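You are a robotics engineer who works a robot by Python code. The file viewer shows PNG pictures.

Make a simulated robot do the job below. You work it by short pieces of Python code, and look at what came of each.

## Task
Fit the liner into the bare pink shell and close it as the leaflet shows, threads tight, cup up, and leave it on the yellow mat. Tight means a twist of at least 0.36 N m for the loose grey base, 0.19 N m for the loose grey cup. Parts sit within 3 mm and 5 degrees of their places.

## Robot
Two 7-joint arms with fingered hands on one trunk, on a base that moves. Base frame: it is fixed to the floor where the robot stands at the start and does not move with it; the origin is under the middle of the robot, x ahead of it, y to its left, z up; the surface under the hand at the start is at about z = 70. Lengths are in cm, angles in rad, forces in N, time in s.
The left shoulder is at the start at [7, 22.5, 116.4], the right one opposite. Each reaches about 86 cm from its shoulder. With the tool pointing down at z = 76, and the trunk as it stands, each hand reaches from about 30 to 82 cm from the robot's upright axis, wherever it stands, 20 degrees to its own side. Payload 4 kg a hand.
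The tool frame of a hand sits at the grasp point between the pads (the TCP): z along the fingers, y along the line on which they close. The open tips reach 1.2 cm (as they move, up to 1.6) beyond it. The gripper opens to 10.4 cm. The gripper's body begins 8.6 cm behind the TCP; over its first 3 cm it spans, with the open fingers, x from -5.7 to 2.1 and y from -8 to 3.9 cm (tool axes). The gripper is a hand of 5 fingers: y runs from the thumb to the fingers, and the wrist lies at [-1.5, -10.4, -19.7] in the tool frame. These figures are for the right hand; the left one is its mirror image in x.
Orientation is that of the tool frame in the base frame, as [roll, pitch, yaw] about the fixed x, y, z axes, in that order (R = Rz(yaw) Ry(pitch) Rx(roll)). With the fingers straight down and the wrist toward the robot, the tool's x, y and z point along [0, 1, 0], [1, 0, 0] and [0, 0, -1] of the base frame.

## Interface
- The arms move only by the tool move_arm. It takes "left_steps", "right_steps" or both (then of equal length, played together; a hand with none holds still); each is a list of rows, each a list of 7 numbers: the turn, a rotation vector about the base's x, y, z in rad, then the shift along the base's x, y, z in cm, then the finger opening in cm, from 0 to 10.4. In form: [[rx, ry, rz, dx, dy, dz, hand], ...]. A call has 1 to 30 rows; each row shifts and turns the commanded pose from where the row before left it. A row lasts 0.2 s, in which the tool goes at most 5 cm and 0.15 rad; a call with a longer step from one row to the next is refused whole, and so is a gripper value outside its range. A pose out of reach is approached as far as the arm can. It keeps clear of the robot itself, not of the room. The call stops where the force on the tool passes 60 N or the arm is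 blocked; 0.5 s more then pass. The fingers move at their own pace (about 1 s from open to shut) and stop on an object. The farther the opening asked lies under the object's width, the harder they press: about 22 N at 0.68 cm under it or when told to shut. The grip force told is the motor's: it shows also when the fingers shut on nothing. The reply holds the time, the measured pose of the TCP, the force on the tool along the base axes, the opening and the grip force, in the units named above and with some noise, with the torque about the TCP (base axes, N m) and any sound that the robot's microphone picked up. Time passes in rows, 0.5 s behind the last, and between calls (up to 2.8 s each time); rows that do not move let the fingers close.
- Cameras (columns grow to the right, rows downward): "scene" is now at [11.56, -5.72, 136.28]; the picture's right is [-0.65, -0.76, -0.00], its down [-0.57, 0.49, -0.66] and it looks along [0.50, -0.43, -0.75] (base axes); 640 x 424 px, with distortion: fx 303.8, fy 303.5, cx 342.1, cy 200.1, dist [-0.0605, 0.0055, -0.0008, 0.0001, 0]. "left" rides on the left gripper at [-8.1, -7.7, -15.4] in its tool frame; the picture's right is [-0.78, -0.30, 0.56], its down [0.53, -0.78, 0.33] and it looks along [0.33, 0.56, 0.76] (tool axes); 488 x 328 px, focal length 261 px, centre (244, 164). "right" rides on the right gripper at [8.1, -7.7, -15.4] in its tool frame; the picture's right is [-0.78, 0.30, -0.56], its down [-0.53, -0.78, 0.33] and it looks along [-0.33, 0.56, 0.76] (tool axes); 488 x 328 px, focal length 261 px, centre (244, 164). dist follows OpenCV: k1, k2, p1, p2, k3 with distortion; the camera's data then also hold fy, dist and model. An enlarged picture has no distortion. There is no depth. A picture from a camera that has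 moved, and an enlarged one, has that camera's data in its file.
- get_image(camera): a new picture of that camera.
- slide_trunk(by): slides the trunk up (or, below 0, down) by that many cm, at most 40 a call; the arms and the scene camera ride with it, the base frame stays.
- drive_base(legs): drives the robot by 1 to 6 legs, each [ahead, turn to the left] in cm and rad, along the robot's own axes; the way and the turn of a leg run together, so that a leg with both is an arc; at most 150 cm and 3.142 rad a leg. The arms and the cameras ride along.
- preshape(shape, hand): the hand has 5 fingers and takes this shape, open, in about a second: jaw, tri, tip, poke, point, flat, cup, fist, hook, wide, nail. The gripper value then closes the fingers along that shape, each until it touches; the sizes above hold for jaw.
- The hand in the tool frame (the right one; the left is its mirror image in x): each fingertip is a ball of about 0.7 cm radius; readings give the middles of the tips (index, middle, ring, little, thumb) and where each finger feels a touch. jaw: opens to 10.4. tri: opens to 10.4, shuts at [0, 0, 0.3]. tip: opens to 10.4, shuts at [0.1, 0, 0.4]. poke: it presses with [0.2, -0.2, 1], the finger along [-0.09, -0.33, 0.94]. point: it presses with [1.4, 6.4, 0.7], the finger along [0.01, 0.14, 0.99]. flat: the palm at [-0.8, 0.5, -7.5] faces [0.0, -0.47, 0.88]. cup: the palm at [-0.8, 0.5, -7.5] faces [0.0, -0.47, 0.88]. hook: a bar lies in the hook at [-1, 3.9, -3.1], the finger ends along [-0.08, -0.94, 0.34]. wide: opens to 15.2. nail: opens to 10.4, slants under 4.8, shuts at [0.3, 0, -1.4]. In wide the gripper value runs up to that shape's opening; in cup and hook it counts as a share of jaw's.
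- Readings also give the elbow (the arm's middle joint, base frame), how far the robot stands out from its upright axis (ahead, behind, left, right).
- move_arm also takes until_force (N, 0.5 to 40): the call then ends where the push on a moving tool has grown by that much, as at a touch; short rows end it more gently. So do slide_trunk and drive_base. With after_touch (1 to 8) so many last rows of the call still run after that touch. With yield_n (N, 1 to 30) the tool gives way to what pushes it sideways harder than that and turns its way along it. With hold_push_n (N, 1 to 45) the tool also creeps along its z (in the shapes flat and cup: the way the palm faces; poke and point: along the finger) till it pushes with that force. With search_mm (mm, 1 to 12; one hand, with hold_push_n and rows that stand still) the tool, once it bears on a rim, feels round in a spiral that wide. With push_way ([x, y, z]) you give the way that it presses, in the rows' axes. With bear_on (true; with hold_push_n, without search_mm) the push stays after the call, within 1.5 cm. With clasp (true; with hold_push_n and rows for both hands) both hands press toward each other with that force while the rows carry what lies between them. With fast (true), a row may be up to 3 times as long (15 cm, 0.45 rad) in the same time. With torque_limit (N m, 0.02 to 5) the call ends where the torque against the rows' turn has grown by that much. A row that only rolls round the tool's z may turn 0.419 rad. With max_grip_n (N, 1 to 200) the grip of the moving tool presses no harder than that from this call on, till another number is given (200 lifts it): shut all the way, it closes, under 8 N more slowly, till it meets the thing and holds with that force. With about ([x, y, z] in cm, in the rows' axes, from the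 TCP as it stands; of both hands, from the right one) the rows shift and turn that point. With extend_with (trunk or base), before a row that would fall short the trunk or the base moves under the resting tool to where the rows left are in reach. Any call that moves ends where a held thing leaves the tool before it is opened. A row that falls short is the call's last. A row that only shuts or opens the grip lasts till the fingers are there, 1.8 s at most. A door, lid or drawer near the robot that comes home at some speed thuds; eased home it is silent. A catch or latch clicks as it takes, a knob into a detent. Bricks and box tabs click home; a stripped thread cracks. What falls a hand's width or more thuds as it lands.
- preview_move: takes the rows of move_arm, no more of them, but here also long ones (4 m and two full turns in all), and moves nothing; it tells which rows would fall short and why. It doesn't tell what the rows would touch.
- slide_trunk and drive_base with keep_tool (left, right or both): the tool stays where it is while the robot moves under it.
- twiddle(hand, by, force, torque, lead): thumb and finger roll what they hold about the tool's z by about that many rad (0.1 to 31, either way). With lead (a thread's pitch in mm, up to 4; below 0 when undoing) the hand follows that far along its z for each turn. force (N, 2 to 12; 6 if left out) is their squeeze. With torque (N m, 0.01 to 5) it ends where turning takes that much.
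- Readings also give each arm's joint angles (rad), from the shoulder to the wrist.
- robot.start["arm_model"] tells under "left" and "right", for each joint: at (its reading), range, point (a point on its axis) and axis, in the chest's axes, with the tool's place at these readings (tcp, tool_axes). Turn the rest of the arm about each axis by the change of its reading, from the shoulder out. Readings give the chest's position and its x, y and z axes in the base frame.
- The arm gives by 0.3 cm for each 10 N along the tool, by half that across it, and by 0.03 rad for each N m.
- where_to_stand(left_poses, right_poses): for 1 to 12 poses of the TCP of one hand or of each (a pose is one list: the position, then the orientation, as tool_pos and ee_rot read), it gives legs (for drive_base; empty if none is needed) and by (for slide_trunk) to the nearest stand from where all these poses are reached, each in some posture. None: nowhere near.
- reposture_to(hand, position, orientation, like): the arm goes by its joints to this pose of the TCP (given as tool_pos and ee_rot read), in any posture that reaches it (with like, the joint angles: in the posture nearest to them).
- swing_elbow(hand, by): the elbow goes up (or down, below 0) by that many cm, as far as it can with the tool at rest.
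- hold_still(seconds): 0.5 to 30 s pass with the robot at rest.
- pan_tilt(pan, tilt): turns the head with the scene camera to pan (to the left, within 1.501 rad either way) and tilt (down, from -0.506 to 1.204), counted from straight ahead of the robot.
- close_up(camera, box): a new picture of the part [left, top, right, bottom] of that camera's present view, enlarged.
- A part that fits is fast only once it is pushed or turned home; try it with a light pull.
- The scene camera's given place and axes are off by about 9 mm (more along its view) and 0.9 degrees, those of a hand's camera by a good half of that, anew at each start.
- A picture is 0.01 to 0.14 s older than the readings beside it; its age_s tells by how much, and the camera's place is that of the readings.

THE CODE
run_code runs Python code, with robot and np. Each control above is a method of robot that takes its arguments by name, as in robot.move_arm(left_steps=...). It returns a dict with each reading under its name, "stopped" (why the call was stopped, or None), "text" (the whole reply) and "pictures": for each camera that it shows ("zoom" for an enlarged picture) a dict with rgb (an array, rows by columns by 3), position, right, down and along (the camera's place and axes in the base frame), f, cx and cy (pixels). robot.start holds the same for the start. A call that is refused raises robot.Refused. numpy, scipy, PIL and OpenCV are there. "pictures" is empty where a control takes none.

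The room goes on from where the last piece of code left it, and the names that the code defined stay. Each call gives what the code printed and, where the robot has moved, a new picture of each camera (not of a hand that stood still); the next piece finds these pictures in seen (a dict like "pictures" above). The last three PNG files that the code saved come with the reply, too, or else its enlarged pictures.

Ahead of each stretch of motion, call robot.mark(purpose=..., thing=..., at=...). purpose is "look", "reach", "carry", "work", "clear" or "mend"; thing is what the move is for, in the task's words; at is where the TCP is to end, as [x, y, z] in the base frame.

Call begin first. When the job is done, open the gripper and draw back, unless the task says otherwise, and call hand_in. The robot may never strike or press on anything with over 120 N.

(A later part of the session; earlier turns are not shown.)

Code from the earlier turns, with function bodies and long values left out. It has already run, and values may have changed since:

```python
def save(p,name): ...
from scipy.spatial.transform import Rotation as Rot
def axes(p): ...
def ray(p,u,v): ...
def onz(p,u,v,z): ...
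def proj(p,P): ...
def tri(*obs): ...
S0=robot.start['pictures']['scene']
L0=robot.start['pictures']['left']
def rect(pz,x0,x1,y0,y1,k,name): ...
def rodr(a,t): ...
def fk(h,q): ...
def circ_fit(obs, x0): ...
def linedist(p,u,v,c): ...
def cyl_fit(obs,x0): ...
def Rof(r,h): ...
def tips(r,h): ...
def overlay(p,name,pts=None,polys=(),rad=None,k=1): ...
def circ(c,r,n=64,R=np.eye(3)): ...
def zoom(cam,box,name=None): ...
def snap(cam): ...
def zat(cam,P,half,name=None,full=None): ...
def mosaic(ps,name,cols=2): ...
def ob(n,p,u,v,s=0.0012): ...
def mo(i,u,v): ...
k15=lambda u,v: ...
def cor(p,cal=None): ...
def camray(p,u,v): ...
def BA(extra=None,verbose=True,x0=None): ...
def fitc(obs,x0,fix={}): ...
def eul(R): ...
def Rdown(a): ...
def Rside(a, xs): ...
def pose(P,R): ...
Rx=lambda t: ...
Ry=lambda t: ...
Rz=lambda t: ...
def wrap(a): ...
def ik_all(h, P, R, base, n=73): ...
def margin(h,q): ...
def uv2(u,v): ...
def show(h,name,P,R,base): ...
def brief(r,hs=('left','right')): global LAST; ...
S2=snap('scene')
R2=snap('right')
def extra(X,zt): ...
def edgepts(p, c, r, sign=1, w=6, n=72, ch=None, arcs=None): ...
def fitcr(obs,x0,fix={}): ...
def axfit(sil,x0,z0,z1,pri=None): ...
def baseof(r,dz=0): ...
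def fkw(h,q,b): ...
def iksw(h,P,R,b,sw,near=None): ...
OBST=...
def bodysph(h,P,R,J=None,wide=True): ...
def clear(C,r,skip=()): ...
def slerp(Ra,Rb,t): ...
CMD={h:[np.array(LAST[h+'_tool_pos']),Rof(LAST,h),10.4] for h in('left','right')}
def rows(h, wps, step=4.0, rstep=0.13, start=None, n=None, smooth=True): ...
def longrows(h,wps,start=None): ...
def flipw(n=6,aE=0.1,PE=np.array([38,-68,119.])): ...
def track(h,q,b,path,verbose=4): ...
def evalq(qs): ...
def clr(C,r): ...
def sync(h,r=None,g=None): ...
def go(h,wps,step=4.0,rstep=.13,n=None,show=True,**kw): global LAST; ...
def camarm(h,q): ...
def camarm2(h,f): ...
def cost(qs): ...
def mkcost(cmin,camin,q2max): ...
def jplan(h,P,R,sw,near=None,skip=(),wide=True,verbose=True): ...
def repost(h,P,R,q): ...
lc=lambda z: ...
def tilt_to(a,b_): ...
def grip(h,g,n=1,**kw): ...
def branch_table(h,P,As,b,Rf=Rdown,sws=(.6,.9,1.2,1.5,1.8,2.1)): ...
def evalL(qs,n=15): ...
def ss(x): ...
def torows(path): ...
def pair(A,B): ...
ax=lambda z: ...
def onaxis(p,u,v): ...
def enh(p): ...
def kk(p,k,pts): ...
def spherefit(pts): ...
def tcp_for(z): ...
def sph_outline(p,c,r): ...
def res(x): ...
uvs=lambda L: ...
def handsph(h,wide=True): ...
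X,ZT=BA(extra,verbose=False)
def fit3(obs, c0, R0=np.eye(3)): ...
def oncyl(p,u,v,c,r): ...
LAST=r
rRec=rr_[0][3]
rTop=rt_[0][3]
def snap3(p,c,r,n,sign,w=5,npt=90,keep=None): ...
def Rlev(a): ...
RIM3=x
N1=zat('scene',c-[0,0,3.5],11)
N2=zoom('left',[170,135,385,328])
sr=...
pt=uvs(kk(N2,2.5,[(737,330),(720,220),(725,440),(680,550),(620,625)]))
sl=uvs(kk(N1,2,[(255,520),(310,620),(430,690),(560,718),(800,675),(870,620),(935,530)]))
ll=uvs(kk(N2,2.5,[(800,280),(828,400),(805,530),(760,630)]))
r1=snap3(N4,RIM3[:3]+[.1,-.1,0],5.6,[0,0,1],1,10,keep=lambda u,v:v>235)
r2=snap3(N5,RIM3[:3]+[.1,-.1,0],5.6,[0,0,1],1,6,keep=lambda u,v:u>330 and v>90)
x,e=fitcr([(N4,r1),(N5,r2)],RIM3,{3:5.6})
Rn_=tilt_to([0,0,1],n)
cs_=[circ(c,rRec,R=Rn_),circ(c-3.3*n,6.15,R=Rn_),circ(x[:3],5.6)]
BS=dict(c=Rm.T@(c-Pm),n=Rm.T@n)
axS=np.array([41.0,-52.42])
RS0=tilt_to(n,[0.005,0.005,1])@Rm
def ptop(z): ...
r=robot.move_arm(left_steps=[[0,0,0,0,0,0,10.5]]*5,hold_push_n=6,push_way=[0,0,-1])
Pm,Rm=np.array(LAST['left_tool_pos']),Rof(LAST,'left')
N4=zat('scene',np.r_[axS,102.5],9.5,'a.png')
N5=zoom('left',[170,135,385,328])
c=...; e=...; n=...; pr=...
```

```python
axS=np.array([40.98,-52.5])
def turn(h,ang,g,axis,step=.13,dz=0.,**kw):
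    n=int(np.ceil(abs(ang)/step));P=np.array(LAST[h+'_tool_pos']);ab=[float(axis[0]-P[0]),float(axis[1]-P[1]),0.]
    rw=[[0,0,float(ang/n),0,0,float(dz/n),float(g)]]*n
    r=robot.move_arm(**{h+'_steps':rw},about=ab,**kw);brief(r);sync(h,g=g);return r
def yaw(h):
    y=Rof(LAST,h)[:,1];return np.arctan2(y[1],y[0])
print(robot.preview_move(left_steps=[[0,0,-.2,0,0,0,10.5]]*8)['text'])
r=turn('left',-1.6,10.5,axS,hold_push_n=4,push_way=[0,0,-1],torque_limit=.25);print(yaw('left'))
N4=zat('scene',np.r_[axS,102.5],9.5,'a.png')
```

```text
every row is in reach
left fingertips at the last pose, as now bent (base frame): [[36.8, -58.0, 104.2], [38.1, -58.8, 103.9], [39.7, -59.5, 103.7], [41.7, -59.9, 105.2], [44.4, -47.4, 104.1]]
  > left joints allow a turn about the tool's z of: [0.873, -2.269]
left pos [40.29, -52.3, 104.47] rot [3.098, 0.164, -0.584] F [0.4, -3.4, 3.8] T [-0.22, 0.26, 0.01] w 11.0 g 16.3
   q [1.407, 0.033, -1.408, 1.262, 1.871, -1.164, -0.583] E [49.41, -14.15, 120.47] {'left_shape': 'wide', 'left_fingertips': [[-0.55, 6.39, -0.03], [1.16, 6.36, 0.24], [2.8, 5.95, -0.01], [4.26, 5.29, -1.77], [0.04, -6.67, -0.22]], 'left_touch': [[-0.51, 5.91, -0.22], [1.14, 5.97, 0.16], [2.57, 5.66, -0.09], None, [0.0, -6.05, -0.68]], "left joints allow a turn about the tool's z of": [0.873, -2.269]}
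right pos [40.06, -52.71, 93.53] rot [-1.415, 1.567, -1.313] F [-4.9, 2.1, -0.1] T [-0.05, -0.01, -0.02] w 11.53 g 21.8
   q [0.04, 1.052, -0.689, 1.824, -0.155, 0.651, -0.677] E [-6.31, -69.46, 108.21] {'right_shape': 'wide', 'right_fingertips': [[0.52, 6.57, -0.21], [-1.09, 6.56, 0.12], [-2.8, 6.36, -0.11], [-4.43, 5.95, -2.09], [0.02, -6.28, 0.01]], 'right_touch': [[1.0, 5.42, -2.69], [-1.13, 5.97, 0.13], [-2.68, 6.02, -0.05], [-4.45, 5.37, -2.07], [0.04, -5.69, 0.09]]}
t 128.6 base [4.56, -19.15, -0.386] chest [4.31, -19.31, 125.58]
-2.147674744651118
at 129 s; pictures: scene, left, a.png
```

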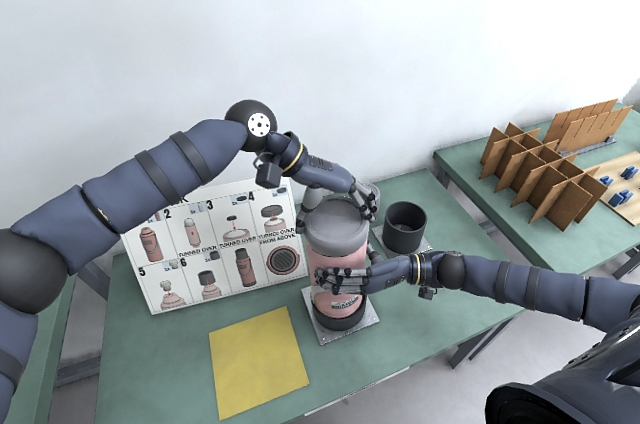

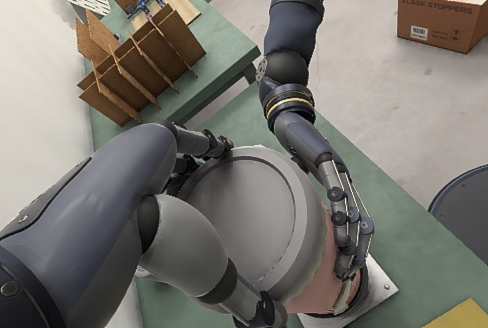

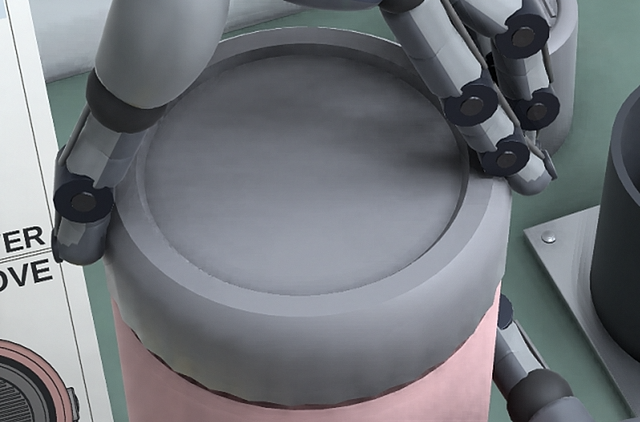

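```python
def basefit(c0):
    q=zoom('left',[170,135,385,328]);c=np.array(c0,float);n=np.array([0,0,1.])
    for w_ in(9,5,3):
        pr=snap3(q,c,rRec,n,1,w_,keep=lambda u,v:(u>175 and v<225));pr2=snap3(q,c,rRec,n,-1,w_,keep=lambda u,v:(u<135 and v<105))
        c,n,e=fit3([(q,pr+pr2,rRec,0)],c)
    print('base top',c,'tilt%',n[:2]*100,e);return c,n
c,n=basefit([40.98,-52.5,105.5])
zG=103.75;aS=-0.45;P=CMD['left'][0];RSt=Rdown(aS)
rw,path=rows('left',[(np.r_[axS,zG+.5],Rdown(-1.6),14.6),(np.r_[axS,zG],RSt,14.4)],rstep=.145,start=(P,CMD['left'][1],14.6))
rw=[[0,0,0,0,0,0,14.6]]+rw+[[0,0,0,0,0,0,10.5]]*2
r=robot.move_arm(left_steps=rw,max_grip_n=18);CMD['left']=[path[-1][0],RSt,10.5];brief(r)
if not r['stopped']:
    r=turn('left',-1.7,10.5,axS,step=.145,hold_push_n=4,push_way=[0,0,-1],torque_limit=.25);print(yaw('left'))
    c,n=basefit(c)
N4=zat('scene',np.r_[axS,102.5],9.5,'a.png')
```

```text
base top [ 41.01 -52.46 105.23] tilt% [ 5.76 -4.99] 0.028
STOPPED: stopped in row 15 (left hand): the held thing left the tool; the commanded pose is now the measured one
  > left joints allow a turn about the tool's z of: [2.618, -0.698]
  > stopped in row 15 (left hand): the held thing left the tool; the commanded pose is now the measured one
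left pos [40.97, -52.32, 103.68] rot [-3.131, 0.003, 1.122] F [-1.0, 0.2, 3.7] T [-0.07, -0.1, -0.05] w 11.58 g 11.1
   q [1.564, -0.122, -1.614, 1.613, 0.932, -1.595, 1.684] E [47.17, -19.09, 124.93] {'left_mean force': [1.09, -0.61, 0.87], 'left_shape': 'wide', 'left_fingertips': [[-0.76, 6.81, -0.22], [1.16, 6.36, 0.24], [2.65, 5.9, 0.0], [4.24, 5.74, -1.88], [-0.01, -6.72, -0.23]], 'left_touch': [[-0.62, 6.03, -1.22], [1.04, 5.78, 0.16], None, None, [-0.23, -6.08, -1.15]], "left joints allow a turn about the tool's z of": [2.618, -0.698]}
right pos [40.06, -52.83, 93.64] rot [-0.864, 1.563, -0.758] F [-1.7, -0.9, 0.2] T [-0.09, -0.16, 0.06] w 11.51 g 22.1
   q [0.037, 1.061, -0.681, 1.834, -0.154, 0.653, -0.675] E [-6.6, -69.9, 108.02] {'right_mean force': [-3.9, -0.52, 1.59], 'right_shape': 'wide', 'right_fingertips': [[0.41, 6.55, -0.19], [-1.16, 6.47, 0.1], [-2.79, 6.3, -0.11], [-4.33, 5.86, -1.92], [0.02, -6.28, 0.01]], 'right_touch': [[1.04, 5.53, -2.68], [-1.11, 6.03, 0.16], [-2.82, 5.85, -0.03], [-4.43, 5.46, -1.99], [-0.05, -5.77, 0.07]]}
t 135.0 base [4.56, -19.15, -0.386] chest [4.2, -19.33, 125.13]
at 135 s; pictures: scene, left, a.png
```

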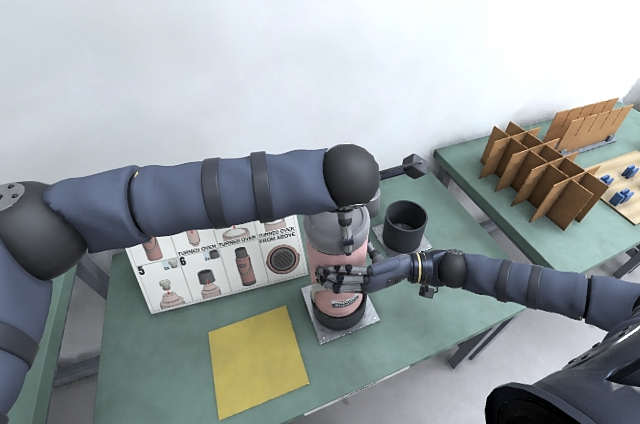

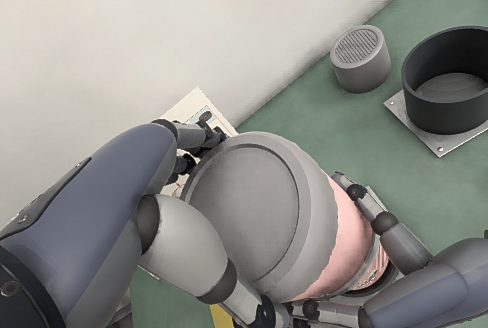

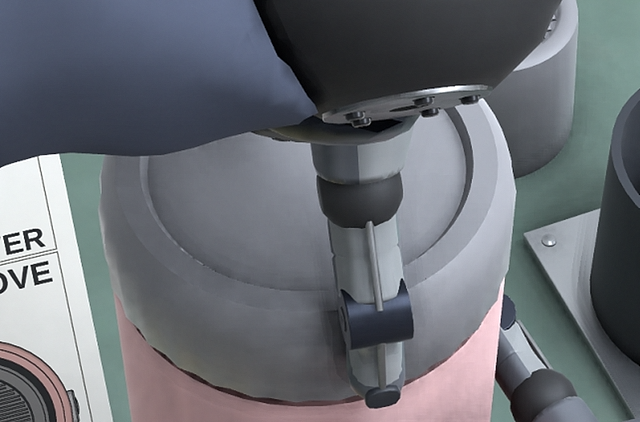

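```python
c,n=basefit([41,-52.5,105.4])
r=turn('left',-1.7,10.5,c,step=.145,hold_push_n=4,push_way=[0,0,-1],torque_limit=.25);print(yaw('left'))
N4=zat('scene',np.r_[axS,102.5],9.5,'a.png')
def scenefit(c0):
    q=zat('scene',np.r_[axS,104],8);c=np.array(c0,float);n=np.array([0,0,1.])
    return q
```

```text
base top [ 40.95 -52.49 105.45] tilt% [-0.26 -0.18] 0.008
  > left joints allow a turn about the tool's z of: [1.047, -2.443]
left pos [41.19, -52.72, 103.63] rot [-3.124, -0.003, -0.576] F [-0.5, -1.4, 4.2] T [0.11, -0.02, 0.05] w 11.34 g 17.8
   q [1.429, 0.045, -1.428, 1.36, 1.698, -1.11, -0.518] E [49.52, -14.01, 120.8] {'left_shape': 'wide', 'left_fingertips': [[-0.56, 6.7, -0.08], [1.0, 6.31, 0.12], [2.82, 5.89, 0.12], [4.24, 5.74, -1.88], [0.07, -6.7, -0.17]], 'left_touch': [[-0.61, 6.01, -1.13], [1.03, 5.93, 0.08], [2.55, 5.37, 0.14], None, [0.0, -5.98, -0.9]], "left joints allow a turn about the tool's z of": [1.047, -2.443]}
right pos [40.07, -52.85, 93.67] rot [-1.012, 1.56, -0.909] F [-1.0, 1.0, 1.2] T [-0.16, -0.12, -0.06] w 11.5 g 22.0
   q [0.033, 1.061, -0.679, 1.84, -0.154, 0.646, -0.679] E [-6.6, -69.9, 108.02] {'right_shape': 'wide', 'right_fingertips': [[0.41, 6.55, -0.19], [-1.11, 6.59, 0.13], [-2.69, 6.43, -0.04], [-4.33, 5.86, -1.92], [0.02, -6.28, 0.01]], 'right_touch': [[0.87, 5.46, -2.64], [-1.16, 5.96, 0.17], [-2.71, 5.88, 0.04], [-4.39, 5.43, -2.09], [-0.03, -5.71, 0.16]]}
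t 137.8 base [4.56, -19.15, -0.386] chest [4.39, -19.45, 125.08]
-2.1467435434677253
at 138 s; pictures: scene, left, a.png
```

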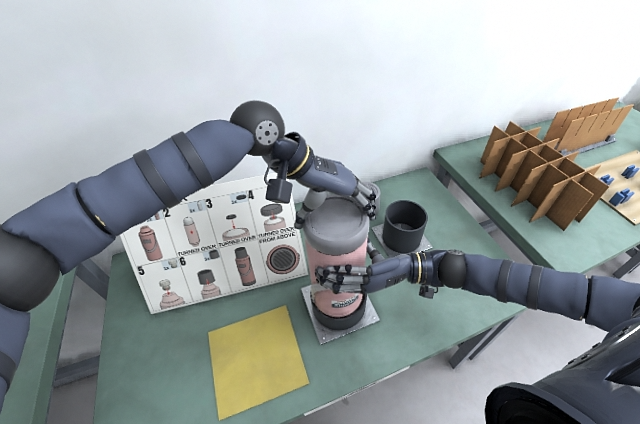

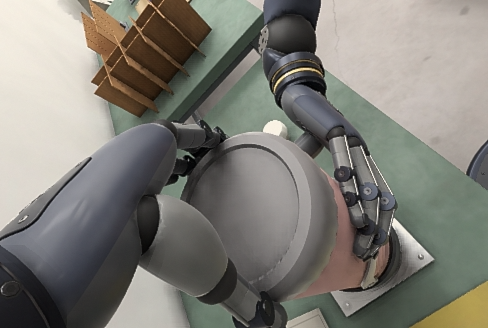

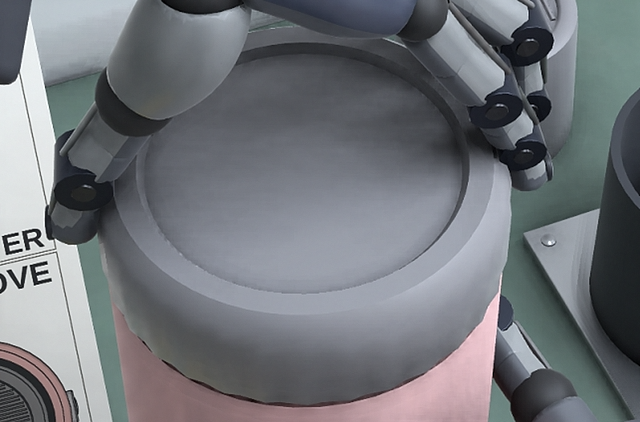

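```python
def regrip(h,axis,z,a,gopen,gshut,N,step=.29):
    sync(h);P,R,_=CMD[h];Rt=Rdown(a);ang=wrap(a-yaw(h));n=int(np.ceil(abs(ang)/step))
    dR=Rot.from_matrix(Rt@(Rz(ang)@R).T).as_rotvec();d=np.r_[axis[:2],z]-P;zt=R[:,2]
    roll=Rot.from_matrix(R.T@Rz(ang)@R).as_rotvec()[2]
    rw=[[0,0,0,0,0,0,gopen]]+[[*map(float,zt*roll/n),0,0,0,gopen]]*n
    R1=R@Rz(roll);rw+=[[*map(float,Rot.from_matrix(Rt@R1.T).as_rotvec()),*map(float,d),gopen-.5]]+[[0,0,0,0,0,0,gshut]]*2
    r=robot.move_arm(**{h+'_steps':rw},max_grip_n=N);global LAST;LAST=r;CMD[h]=[P+d,Rt,gshut]
    if r['stopped']:print('STOP',r['stopped']);sync(h)
    print('regrip',r[h+'_tool_pos'],'w',r[h+'_width'],'g',r[h+'_grasp_force'],'T',r[h+'_wrist_torque'],r.get(h+'_touch'))
    return r
regrip('left',[40.96,-52.5],103.7,-.45,14.6,10.5,10)
c,n=basefit([41,-52.5,105.3])
r=turn('left',-1.7,10.5,c,step=.11,hold_push_n=3,push_way=[0,0,-1],torque_limit=.2);print(yaw('left'))
N4=zat('scene',np.r_[axS,102.5],9.5,'a.png')
```

```text
regrip [40.92, -52.38, 103.42] w 11.71 g 10.4 T [-0.04, -0.01, -0.03] [[-0.65, 6.0, -1.19], [1.09, 5.91, 0.14], [2.53, 5.29, 0.01], None, [0.04, -6.11, -1.19]]
base top [ 40.94 -52.5  105.29] tilt% [-0.61 -0.09] 0.007
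  > left joints allow a turn about the tool's z of: [1.047, -2.443]
left pos [41.1, -52.63, 103.46] rot [3.129, 0.004, -0.577] F [0.6, -3.9, 3.4] T [-0.13, 0.13, 0.06] w 11.81 g 10.1
   q [1.407, 0.059, -1.414, 1.372, 1.696, -1.098, -0.527] E [49.49, -13.53, 120.23] {'left_shape': 'wide', 'left_fingertips': [[-0.58, 6.57, -0.06], [1.14, 6.29, 0.09], [2.79, 5.82, 0.0], [4.24, 5.74, -1.88], [-0.04, -6.74, -0.31]], 'left_touch': [[-0.66, 5.97, -1.21], [1.09, 5.78, 0.05], None, None, [-0.08, -6.09, -1.28]], "left joints allow a turn about the tool's z of": [1.047, -2.443]}
right pos [40.06, -52.76, 93.65] rot [-1.066, 1.559, -0.963] F [-2.6, 1.6, 0.9] T [-0.22, -0.08, -0.1] w 11.6 g 21.4
   q [0.037, 1.061, -0.682, 1.84, -0.152, 0.644, -0.682] E [-6.14, -69.73, 108.0] {'right_shape': 'wide', 'right_fingertips': [[0.62, 6.43, -0.16], [-1.11, 6.59, 0.13], [-2.78, 6.45, -0.12], [-4.4, 6.0, -2.13], [0.02, -6.05, -0.02]], 'right_touch': [[1.06, 5.56, -2.61], [-1.1, 6.07, 0.15], [-2.81, 6.04, -0.03], [-4.35, 5.37, -1.94], [0.01, -5.72, 0.21]]}
t 146.4 base [4.56, -19.15, -0.386] chest [4.3, -19.42, 125.09]
-2.1477459536522345
at 146 s; pictures: scene, left, a.png
```

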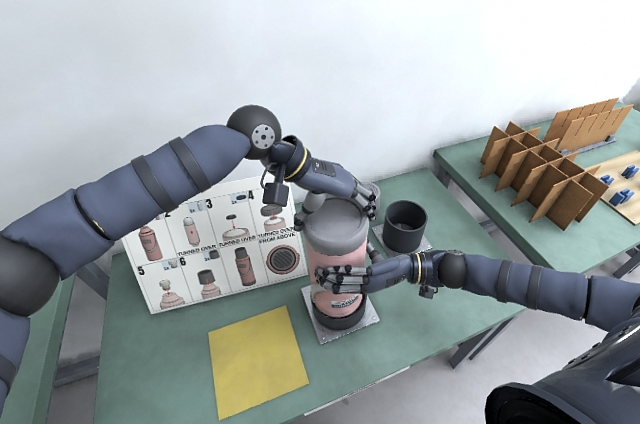

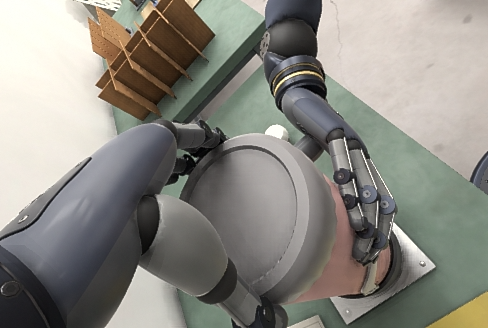

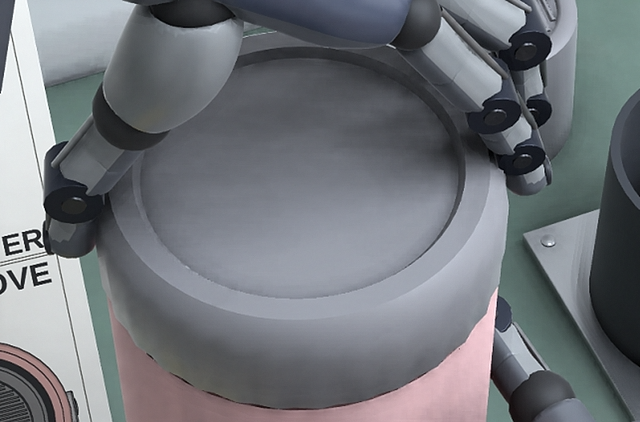

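```python
regrip('left',[40.94,-52.5],103.65,-.45,14.6,10.5,10)
c,n=basefit([41,-52.5,105.2])
r=turn('left',-1.7,10.5,c,step=.09,hold_push_n=3,push_way=[0,0,-1],torque_limit=.2);print(yaw('left'))
N4=zat('scene',np.r_[axS,102.5],9.5,'a.png')
```

```text
regrip [41.05, -52.42, 103.54] w 11.47 g 10.0 T [-0.11, -0.16, -0.07] [[-0.69, 5.86, -1.09], [1.0, 5.83, 0.16], [2.66, 5.12, -0.05], None, [-0.11, -6.08, -1.0]]
base top [ 40.92 -52.43 105.19] tilt% [-1.18  0.13] 0.008
  > left joints allow a turn about the tool's z of: [1.047, -2.443]
left pos [40.84, -52.72, 103.67] rot [3.14, -0.004, -0.577] F [2.6, -5.0, 2.4] T [-0.32, 0.32, 0.05] w 11.48 g 9.9
   q [1.389, 0.052, -1.407, 1.377, 1.665, -1.107, -0.518] E [49.44, -13.98, 120.4] {'left_shape': 'wide', 'left_fingertips': [[-0.63, 6.61, -0.05], [1.15, 6.23, 0.13], [2.83, 5.74, -0.06], [4.32, 5.54, -1.8], [0.1, -6.72, -0.3]], 'left_touch': [[-0.66, 5.69, -0.98], [0.96, 5.63, 0.24], [2.6, 5.12, 0.05], None, [0.05, -6.19, -0.98]], "left joints allow a turn about the tool's z of": [1.047, -2.443]}
right pos [39.88, -52.57, 93.67] rot [-1.136, 1.562, -1.03] F [-5.6, 1.7, 0.7] T [-0.16, -0.04, 0.02] w 11.51 g 22.5
   q [0.035, 1.049, -0.689, 1.82, -0.157, 0.656, -0.688] E [-6.03, -69.16, 108.37] {'right_shape': 'wide', 'right_fingertips': [[0.48, 6.54, -0.2], [-1.11, 6.33, 0.16], [-2.77, 6.25, -0.11], [-4.4, 5.93, -2.09], [-0.1, -6.17, 0.08]], 'right_touch': [[0.9, 5.48, -2.53], [-1.11, 5.89, 0.2], [-2.82, 5.82, -0.01], [-4.41, 5.42, -1.92], [-0.18, -5.76, 0.07]]}
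t 156.2 base [4.56, -19.15, -0.386] chest [4.34, -19.32, 125.78]
-2.147802697397654
at 156 s; pictures: scene, left, a.png
```

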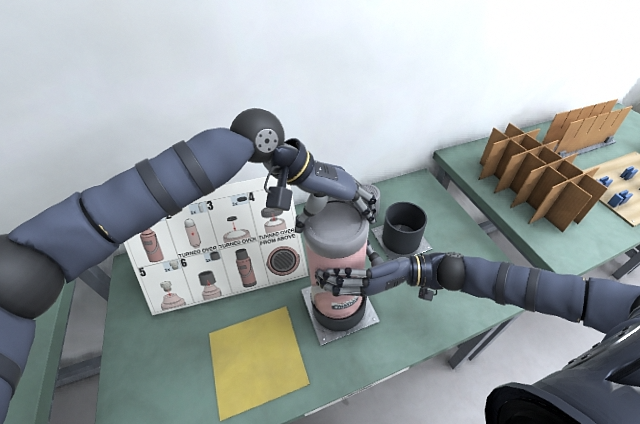

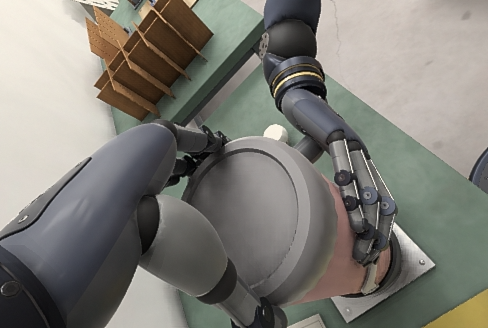

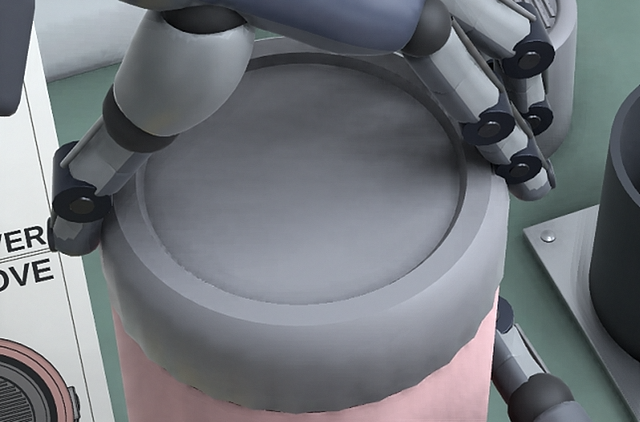

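```python
regrip('left',[40.95,-52.5],103.5,-.45,14.6,10.5,10)
c,n=basefit([41,-52.5,105.1])
r=turn('left',-1.7,10.5,c+[.06,-.06,0],step=.08,hold_push_n=3,push_way=[0,0,-1],torque_limit=.2);print(yaw('left'))
N4=zat('scene',np.r_[axS,102.5],9.5,'a.png')
```

```text
regrip [40.96, -52.36, 103.01] w 11.93 g 9.5 T [-0.09, -0.08, -0.06] [[-0.69, 6.16, -1.38], [0.97, 5.99, -0.03], [2.39, 5.6, 0.0], None, [-0.16, -5.92, -1.29]]
base top [ 40.92 -52.59 105.18] tilt% [-0.54  0.19] 0.009
  > left joints allow a turn about the tool's z of: [0.873, -2.443]
left pos [41.09, -52.7, 103.17] rot [-3.137, 0.003, -0.588] F [1.3, -2.7, 3.0] T [-0.2, 0.22, 0.02] w 11.83 g 9.6
   q [1.372, 0.044, -1.384, 1.353, 1.66, -1.136, -0.545] E [48.92, -14.08, 119.15] {'left_shape': 'wide', 'left_fingertips': [[-0.57, 6.72, -0.2], [1.05, 6.44, -0.08], [2.84, 5.86, 0.02], [4.28, 5.77, -2.02], [0.01, -6.72, -0.35]], 'left_touch': [[-0.53, 6.03, -1.38], [0.92, 5.91, 0.06], [2.39, 5.55, 0.02], None, [-0.1, -6.02, -1.15]], "left joints allow a turn about the tool's z of": [0.873, -2.443]}
right pos [39.95, -52.7, 93.62] rot [-1.209, 1.561, -1.105] F [-3.7, 0.6, 0.7] T [-0.13, 0.0, -0.04] w 11.48 g 21.8
   q [0.037, 1.054, -0.689, 1.824, -0.155, 0.654, -0.684] E [-6.67, -69.48, 108.31] {'right_shape': 'wide', 'right_fingertips': [[0.48, 6.54, -0.2], [-1.11, 6.33, 0.16], [-2.77, 6.25, -0.11], [-4.45, 5.93, -2.06], [-0.09, -6.16, -0.02]], 'right_touch': [[0.89, 5.53, -2.62], [-1.08, 5.95, 0.2], [-2.78, 5.82, -0.03], [-4.4, 5.37, -2.01], [-0.07, -5.75, 0.11]]}
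t 166.3 base [4.56, -19.15, -0.386] chest [4.21, -19.51, 125.63]
-2.1588101048318693
at 166 s; pictures: scene, left, a.png
```

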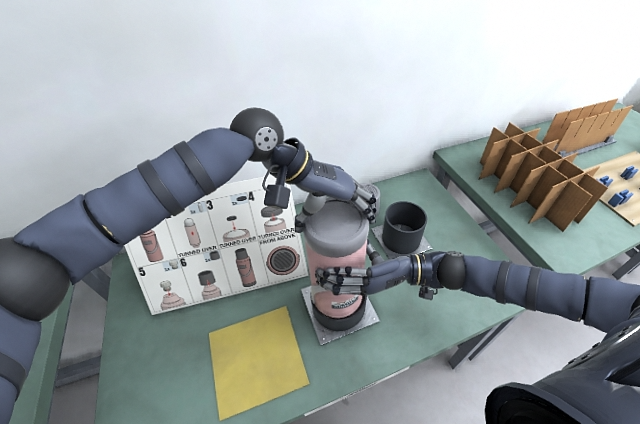

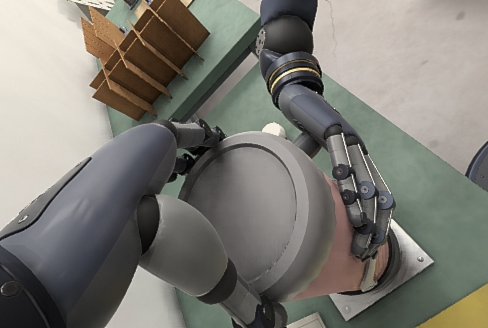

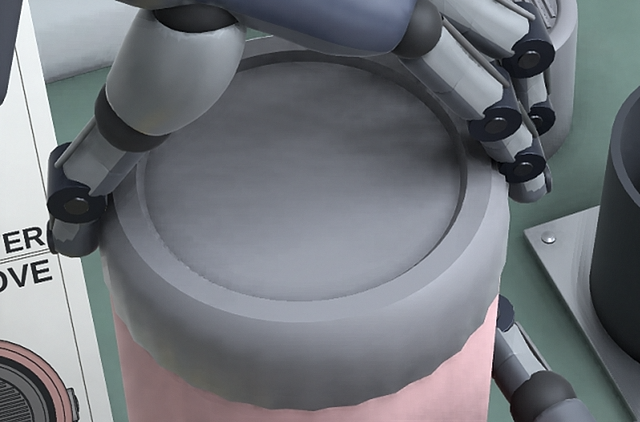

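```python
for k in range(3):
    regrip('left',[40.93,-52.55],103.6,-.45,14.6,10.5,10)
    c,n=basefit([41,-52.5,105.0])
    r=turn('left',-1.7,10.5,c+[.06,-.06,0],step=.09,hold_push_n=3,push_way=[0,0,-1],torque_limit=.2);print(yaw('left'))
    if r['stopped'] or r['left_wrist_torque'][2]>.15: break
N4=zat('scene',np.r_[axS,102.5],9.5,'a.png')
```

```text
regrip [41.15, -52.42, 103.58] w 11.76 g 9.5 T [-0.07, -0.13, -0.05] [[-0.66, 5.91, -0.85], [1.01, 5.78, 0.24], [2.53, 5.29, -0.02], None, [-0.01, -6.22, -0.9]]
base top [ 40.97 -52.61 104.96] tilt% [-1.51  0.32] 0.005
STOPPED: stopped in row 16 (left hand): the torque grew by the amount asked; the commanded pose is now the measured one
  > left joints allow a turn about the tool's z of: [1.222, -2.094]
  > stopped in row 16 (left hand): the torque grew by the amount asked; the commanded pose is now the measured one
left pos [41.19, -52.84, 103.58] rot [3.141, 0.002, -0.239] F [-0.9, -0.5, 1.1] T [-0.04, 0.03, 0.1] w 11.57 g 9.9
   q [1.389, 0.096, -1.426, 1.518, 1.401, -1.038, -0.024] E [50.05, -12.38, 120.13] {'left_shape': 'wide', 'left_fingertips': [[-0.71, 6.42, 0.01], [1.06, 6.15, 0.23], [2.69, 5.67, 0.02], [4.28, 5.56, -1.78], [-0.02, -6.96, -0.32]], 'left_touch': [[-0.73, 5.85, -0.82], [1.0, 5.59, 0.24], [2.36, 5.15, 0.1], None, [-0.01, -6.34, -0.85]], "left joints allow a turn about the tool's z of": [1.222, -2.094]}
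right pos [39.92, -52.66, 93.67] rot [-1.378, 1.557, -1.279] F [-1.2, -1.0, 1.2] T [-0.11, 0.02, -0.06] w 11.42 g 22.3
   q [0.031, 1.052, -0.686, 1.827, -0.155, 0.646, -0.691] E [-6.52, -69.62, 108.21] {'right_shape': 'wide', 'right_fingertips': [[0.48, 6.54, -0.2], [-1.11, 6.33, 0.16], [-2.77, 6.25, -0.11], [-4.43, 5.84, -1.95], [-0.1, -6.18, 0.05]], 'right_touch': [[0.91, 5.49, -2.4], [-1.1, 5.85, 0.22], [-2.8, 5.89, -0.01], [-4.4, 5.33, -1.92], [0.01, -5.78, 0.13]]}
t 174.5 base [4.56, -19.15, -0.386] chest [4.37, -19.31, 125.76]
-1.8097951414883684
at 174 s; pictures: scene, left, a.png
```

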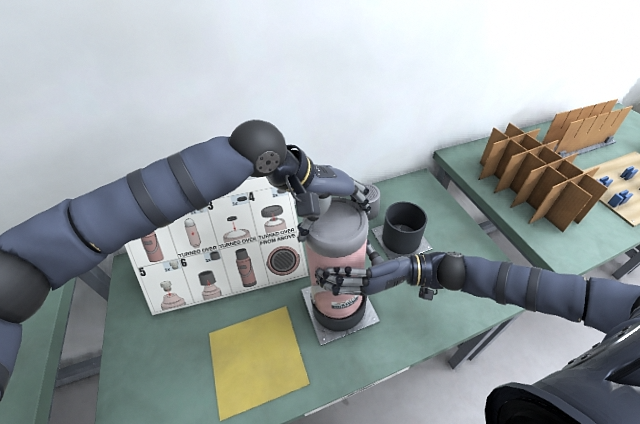

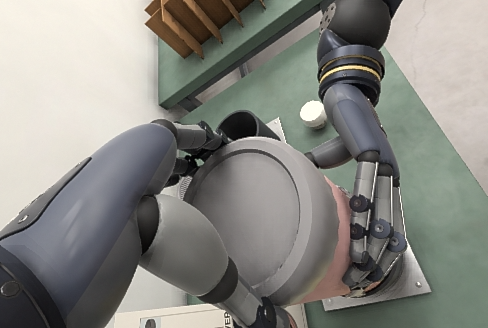

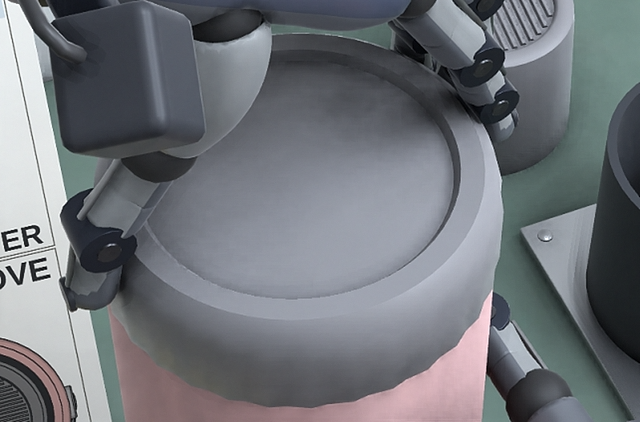

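```python
def tighten(h,axis,g,target,N,step=.05,maxang=.45,lim=.35):
    tot=0;o='right' if h=='left' else 'left';P=np.array(LAST[h+'_tool_pos'])
    while tot<maxang:
        P=np.array(LAST[h+'_tool_pos']);ab=[float(axis[0]-P[0]),float(axis[1]-P[1]),0.]
        r=robot.move_arm(**{h+'_steps':[[0,0,-step/2,0,0,0,g]]*2},about=ab,max_grip_n=N,torque_limit=lim);globals()['LAST']=r;tot+=step
        T=np.array(r[h+'_wrist_torque']);F=np.array(r[h+'_wrist_force']);Tz=T[2]+np.cross(-np.array(ab)/100,F)[2]
        print(round(tot,2),'yaw',round(yaw(h),3),'Tz',round(Tz,2),'F',F,'other',r[o+'_wrist_torque'][2],'g',r[h+'_grasp_force'],r['stopped'],[l for l in r['text'].split('\n') if 'sound' in l or 'heard' in l])
        if Tz>=target or r['stopped']:break
    sync(h,g=g);return Tz
Tz=tighten('left',[41.0,-52.65],10.5,.44,14)
```

```text
0.05 yaw -1.854 Tz 0.28 F [-0.3  2.2  2.6] other -0.22 g 13.3 None []
0.1 yaw -1.904 Tz 0.34 F [-0.8 -0.3  2.8] other -0.25 g 13.7 None []
0.15 yaw -1.949 Tz 0.38 F [-1.1  0.7  0.1] other -0.32 g 13.9 None []
0.2 yaw -2.0 Tz 0.4 F [-0.9 -0.7  2.4] other -0.33 g 14.2 None []
0.25 yaw -2.049 Tz 0.54 F [-0.9  0.3  2.2] other -0.35 g 14.1 None []
at 178 s; pictures: scene, left
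```

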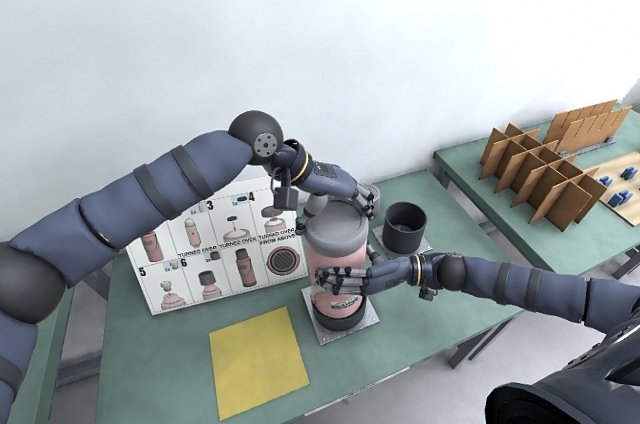

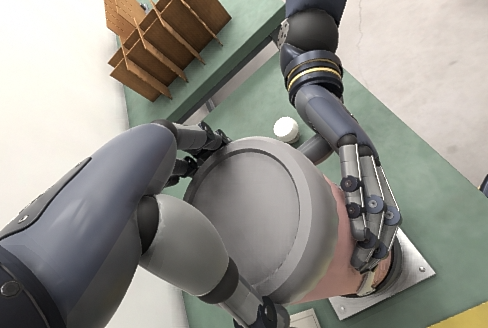

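```python
for k in range(2):
    r=robot.hold_still(seconds=.5);LAST=r;print(r['left_wrist_torque'],r['left_wrist_force'],r['right_wrist_torque'],r['right_wrist_force'])
print(r['text'])
```

```text
[-0.09, 0.01, 0.5] [-0.6, -1.5, 3.1] [-0.03, 0.06, -0.33] [-1.7, 0.4, 1.4]
[-0.06, 0.02, 0.48] [-1.0, -0.3, 2.3] [-0.06, 0.07, -0.34] [-3.0, 0.2, 0.1]
time: 179.2
left_tool_pos: [41.03, -52.84, 103.58]
left_ee_rot: [3.139, 0.006, -0.478]
left_wrist_force: [-1.0, -0.3, 2.3]
left_mean force: [-0.8, -1.13, 2.19]
left_wrist_torque: [-0.06, 0.02, 0.48]
left_width: 11.56
left_grasp_force: 14.3
left_shape: wide
left_fingertips: [[-0.68, 6.44, 0.03], [1.06, 6.15, 0.23], [2.69, 5.67, 0.02], [4.28, 5.56, -1.78], [-0.17, -6.83, -0.27]]
left_touch: [[-0.6, 5.9, -0.79], [0.96, 5.71, 0.2], [2.54, 5.24, 0.02], -, [0.03, -6.29, -0.78]]
left_joint angles: [1.363, 0.061, -1.375, 1.408, 1.573, -1.107, -0.387]
left_elbow: [49.36, -13.17, 119.16]
right_tool_pos: [40.1, -52.77, 93.72]
right_ee_rot: [-1.373, 1.562, -1.281]
right_wrist_force: [-3.0, 0.2, 0.1]
right_mean force: [-1.89, 0.68, 0.27]
right_wrist_torque: [-0.06, 0.07, -0.34]
right_width: 11.4
right_grasp_force: 21.8
right_shape: wide
right_fingertips: [[0.48, 6.68, -0.17], [-1.11, 6.33, 0.16], [-2.77, 6.25, -0.11], [-4.44, 5.89, -2.01], [-0.03, -6.05, -0.01]]
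right_touch: [[0.91, 5.59, -2.49], [-1.09, 5.98, 0.19], [-2.78, 5.92, -0.07], [-4.43, 5.35, -1.88], [0.01, -5.71, 0.24]]
right_joint angles: [0.024, 1.052, -0.681, 1.831, -0.15, 0.639, -0.695]
right_elbow: [-6.79, -69.61, 108.18]
trunk travel left (down, up): [-75.3, 18.7]
robot x, y, heading: [4.56, -19.15, -0.386]
stands out: [54.1, 27.0, 30.8, 58.5]
chest position: [4.35, -19.3, 125.77]
chest axes: [[0.925, -0.3799, 0.0006], [0.3799, 0.925, 0.0003], [-0.0007, -0.0001, 1.0]]
head pan, tilt: [-0.398, 0.799]
at 179 s; pictures: scene
```

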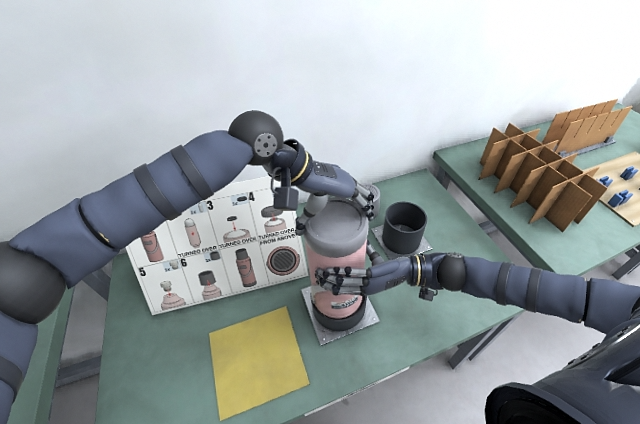

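```python
cMat=np.mean([X[n] for n in('m1','m2','m3','m4')],0)[:2];print(cMat)
sync('left');sync('right');b=baseof(LAST)
OBST['shell']=(40.95,-52.6,6.3,70,105);OBST['sholder']=(40.6,-52.7,7.2,70,76.6)
aLs=-1.9;RLs=Rside(aLs,-1);preL=np.r_[cMat,85]-15*RLs[:,2]
P,R,_=CMD['left']
wl=[(P+[0,0,4.5],R,15.2),(P+[2,14,6],slerp(R,RLs,.15),15.2),(np.array([49,-20,97]),slerp(R,RLs,.7),15.2),(preL,RLs,15.2)]
rwL,pathL=rows('left',wl,step=4,start=(P,R,15.2));qL=track('left',LAST['left_joint angles'],b,pathL,3)
print([(clear(*bodysph('left',*fkw('left',q,b))),round(camarm2('left',fkw('left',q,b)))) for q in qL])
print(robot.preview_move(left_steps=rwL)['text'])
branch_table('left',np.r_[cMat,83],[-1.5,-1.7,-1.9,-2.1],b,lambda a:Rside(a,-1),sws=(0.2,.6,1.0,1.4))
branch_table('right',np.r_[cMat,81.6],[.4,.6,.8,1.0],b,lambda a:Rside(a,1),sws=(0.2,.6,1.0,1.4))
```

```text
[ 45.01 -29.61]
0 [ 1.36  0.06 -1.38  1.4   1.57 -1.11 -0.39] err 0.0 E [ 49.33 -13.52 119.35]
3 [ 1.36  0.32 -1.26  1.68  1.66 -1.12 -0.24] err 0.0 E [ 51.62  -5.15 119.71]
6 [ 1.16  0.68 -1.15  1.91  1.8  -0.99 -0.21] err 0.0 E [ 49.73   7.42 115.86]
9 [ 0.85  0.93 -1.02  1.94  2.04 -0.79 -0.35] err 0.0 E [ 44.25  16.22 112.58]
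12 [ 0.46  1.07 -0.83  1.88  2.44 -0.7  -0.64] err 0.0 E [ 38.2   21.77 111.11]
15 [ 0.09  1.06 -0.64  1.73  2.8  -0.72 -0.86] err 0.0 E [ 33.04  23.69 108.71]
18 [-0.17  0.8  -0.4   1.52  2.81 -0.8  -0.8 ] err 0.0 E [ 26.09  21.2  102.31]
19 [-0.22  0.72 -0.34  1.44  2.81 -0.83 -0.76] err 0.0 E [ 24.12  19.88 100.67]
[((0.8, 'shell'), 11), ((2.0, 'shell'), 11), ((3.6, 'shell'), 11), ((4.4, 'shell'), 12), ((5.0, 'shell'), 12), ((4.9, 'shell'), 12), ((4.8, 'shell'), 12), ((5.9, 'shell'), 12), ((7.5, 'shell'), 12), ((9.6, 'shell'), 12), ((12.1, 'shell'), 12), ((14.9, 'shell'), 12), ((17.8, 'shell'), 12), ((20.7, 'shell'), 11), ((19.9, 'leaf'), 11), ((18.9, 'leaf'), 11), ((17.7, 'leaf'), 11), ((14.6, 'table'), 11), ((11.5, 'table'), 11), ((8.5, 'table'), 11)]
every row is in reach
left fingertips at the last pose, as now bent (base frame): [[56.0, -17.4, 85.7], [55.8, -17.5, 83.9], [55.4, -17.3, 82.3], [55.8, -15.4, 80.7], [43.6, -12.8, 84.9]]
a=-1.50 | (-0.2,0.4,1.8)c12 | (-2.4,-0.5,-2.0)c12 (0.7,0.5,1.1)c12 | (-1.9,-0.7,-2.3)c11 (1.2,0.7,0.8)c11 | (-1.6,-1.0,-2.4)c11 (1.6,1.0,0.8)c11 
a=-1.70 | (2.2,-0.6,-0.7)c12 (-0.9,0.6,2.5)c12 | (-0.2,0.4,2.0)c12 | (-2.5,-0.5,-1.8)c12 (0.6,0.5,1.4)c12 | (-2.0,-0.7,-2.1)c11 (1.2,0.7,1.1)c11 
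a=-1.90 | (2.0,-0.9,-0.4)c12 (-1.2,0.9,2.7)c12 | (2.4,-0.6,-0.7)c12 (-0.7,0.6,2.5)c12 | (-0.1,0.5,2.0)c12 | (-2.5,-0.6,-1.6)c11 (0.6,0.6,1.5)c11 
a=-2.10 | (1.8,-1.1,-0.4)c11 (-1.3,1.1,2.8)c11 | (2.2,-0.9,-0.5)c11 (-0.9,0.9,2.7)c11 | !(2.7,-0.7,-0.8)c11 (-0.4,0.7,2.4)c11 | (0.2,0.7,2.0)c11 
a= 0.40 | (-1.7,-1.1,-2.7)c11 (1.5,1.1,0.4)c11 | (-1.4,-1.3,-2.7)c11 (1.8,1.3,0.4)c11 | (-1.1,-1.6,-2.6)c10 (2.1,1.6,0.5)c10 | (-0.8,-1.8,-2.5)c9 (2.4,1.8,0.7)c9 
a= 0.60 | (-1.9,-0.7,-2.6)c12 (1.2,0.7,0.6)c12 | (-1.6,-1.0,-2.6)c11 (1.6,1.0,0.5)c11 | (-1.3,-1.3,-2.6)c10 (1.8,1.3,0.5)c10 | (-1.0,-1.5,-2.5)c9 (2.1,1.5,0.7)c9 
a= 0.80 | (-2.4,-0.5,-2.2)c12 (0.7,0.5,1.0)c12 | (-1.9,-0.7,-2.4)c12 (1.3,0.7,0.7)c12 | (-1.5,-1.0,-2.5)c11 (1.6,1.0,0.7)c11 | (-1.3,-1.2,-2.4)c10 (1.9,1.2,0.7)c10 
a= 1.00 | (-0.2,0.4,1.9)c12 | (-2.5,-0.5,-1.9)c12 (0.7,0.5,1.2)c12 | (-1.9,-0.7,-2.2)c11 (1.2,0.7,0.9)c11 | (-1.6,-0.9,-2.3)c11 (1.6,0.9,0.9)c11
at 179 s; pictures: scene
```

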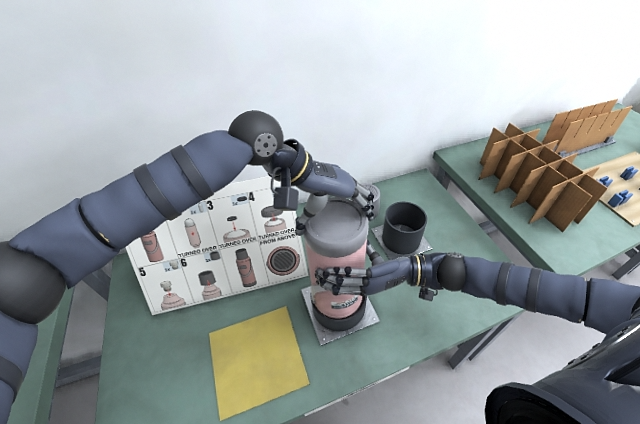

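```python
aLs=-2.0;RLs=Rside(aLs,-1);preL=np.r_[cMat,85]-16*RLs[:,2]
wl=[(P+[0,0,4.5],R,15.2),(P+[2,14,6],slerp(R,RLs,.15),15.2),(np.array([50,-20,97]),slerp(R,RLs,.7),15.2),(preL,RLs,15.2)]
rwL,pathL=rows('left',wl,step=4.3,start=(P,R,15.2));qL=track('left',LAST['left_joint angles'],b,pathL,0)
print(qL[-1],min(clear(*bodysph('left',*fkw('left',q,b)),skip=('shell',)) for q in qL))
robot.mark(purpose='clear',thing='grey base',at=[float(a) for a in preL])
r=brief(robot.move_arm(left_steps=[[0,0,0,0,0,0,15.2]]+rwL,max_grip_n=22));CMD['left']=list(pathL[-1])
O1=zoom('scene',[285,185,415,345],'a.png');O2=zoom('right',[0,0,488,328])
```

```text
[-0.07  0.76 -0.45  1.32  2.81 -0.94 -0.72] (8.5, 'table')
STOPPED: stopped in row 20 (left hand): the arm was blocked (hand on something outside); the commanded pose is now the measured one
  > left joints allow a turn about the tool's z of: [1.222, -3.142]
  > the left wrist leant on something, up to 25 N
  > stops so far: 1
  > stopped in row 20 (left hand): the arm was blocked (hand on something outside); the commanded pose is now the measured one
left pos [51.29, -16.51, 88.71] rot [2.325, 1.413, 0.208] F [-0.5, -0.1, 0.4] T [0.03, 0.0, 0.02] w 15.2 g 0.0
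   q [-0.07, 0.745, -0.316, 1.435, 2.557, -0.977, -0.613] E [27.93, 18.85, 101.18] {'left_shape': 'wide', 'left_fingertips': [[-0.6, 8.34, -1.52], [1.11, 8.31, -1.38], [2.8, 8.19, -1.75], [4.7, 7.73, -3.75], [0.0, -8.33, -1.49]], "left joints allow a turn about the tool's z of": [1.222, -3.142]}
right pos [39.83, -52.89, 93.72] rot [-1.128, 1.56, -1.027] F [-2.2, -0.7, -0.5] T [-0.06, -0.02, 0.05] w 11.4 g 22.1
   q [0.031, 1.052, -0.686, 1.824, -0.155, 0.653, -0.689] E [-6.3, -69.5, 108.42] {'right_shape': 'wide', 'right_fingertips': [[0.48, 6.68, -0.17], [-1.11, 6.33, 0.16], [-2.79, 6.43, -0.08], [-4.44, 5.89, -2.01], [-0.09, -6.15, 0.07]], 'right_touch': [[0.93, 5.51, -2.54], [-1.13, 5.97, 0.21], [-2.74, 5.9, 0.09], [-4.44, 5.37, -1.92], [-0.08, -5.56, 0.27]]}
t 184.7 base [4.55, -19.15, -0.386] chest [4.18, -19.42, 125.83]
at 185 s; pictures: scene, left, a.png
```

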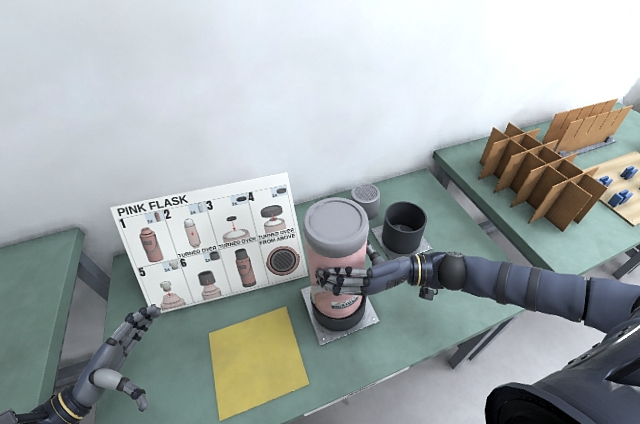

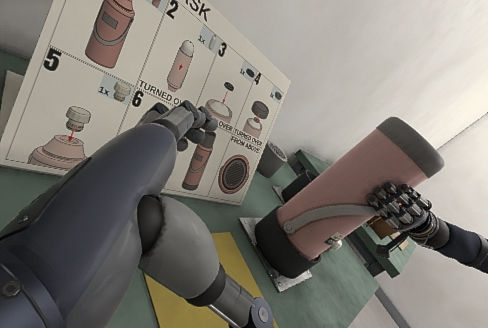

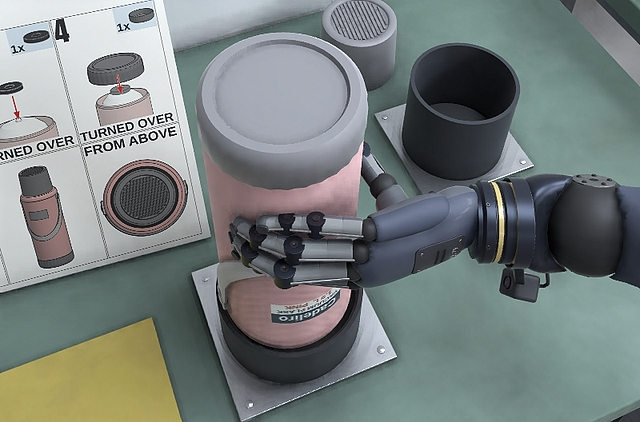

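```python
sync('left');P,R,J=fkw('left',LAST['left_joint angles'],baseof(LAST));print('wrist',J[5],'elbow',J[3])
print('far corner',tri((cor(S0),156,131),(cor(S2),56,203),(cor(L0),287,60)))
Xc,_=tri((cor(S0),156,131),(cor(S2),56,203),(cor(L0),287,60));zN=Xc[2]
print('near corner',onz(cor(S0),133,333,zN))
for n_,a_,b_ in(('cork',(77,238),(226,233)),('white',(62,297),(221,313)),('white2',(8,310),(181,308))):print(n_,tri((cor(S0),*a_),(cor(L0),*b_)))
print('cork2',onz(cor(S0),29,248,zN+2))
print('right table',tri((cor(S2),441,129),(cor(R2),279,34)))
```

```text
wrist [52.62  5.73 88.11] elbow [ 27.69  18.97 101.07]
far corner (array([ 99.66, -12.66,  85.61]), [0.47, 0.22, 0.34])
near corner [45.57 10.13 85.61]
cork (array([71.94, 13.07, 86.76]), [0.13, 0.13])
white (array([60.11, 18.45, 86.28]), [0.05, 0.05])
white2 (array([63.68, 27.04, 86.48]), [0.06, 0.06])
cork2 [75.03 21.45 87.61]
right table (array([  55.37, -118.47,   78.1 ]), [0.2, 0.2])
at 185 s; pictures: none, as the robot has not moved
```

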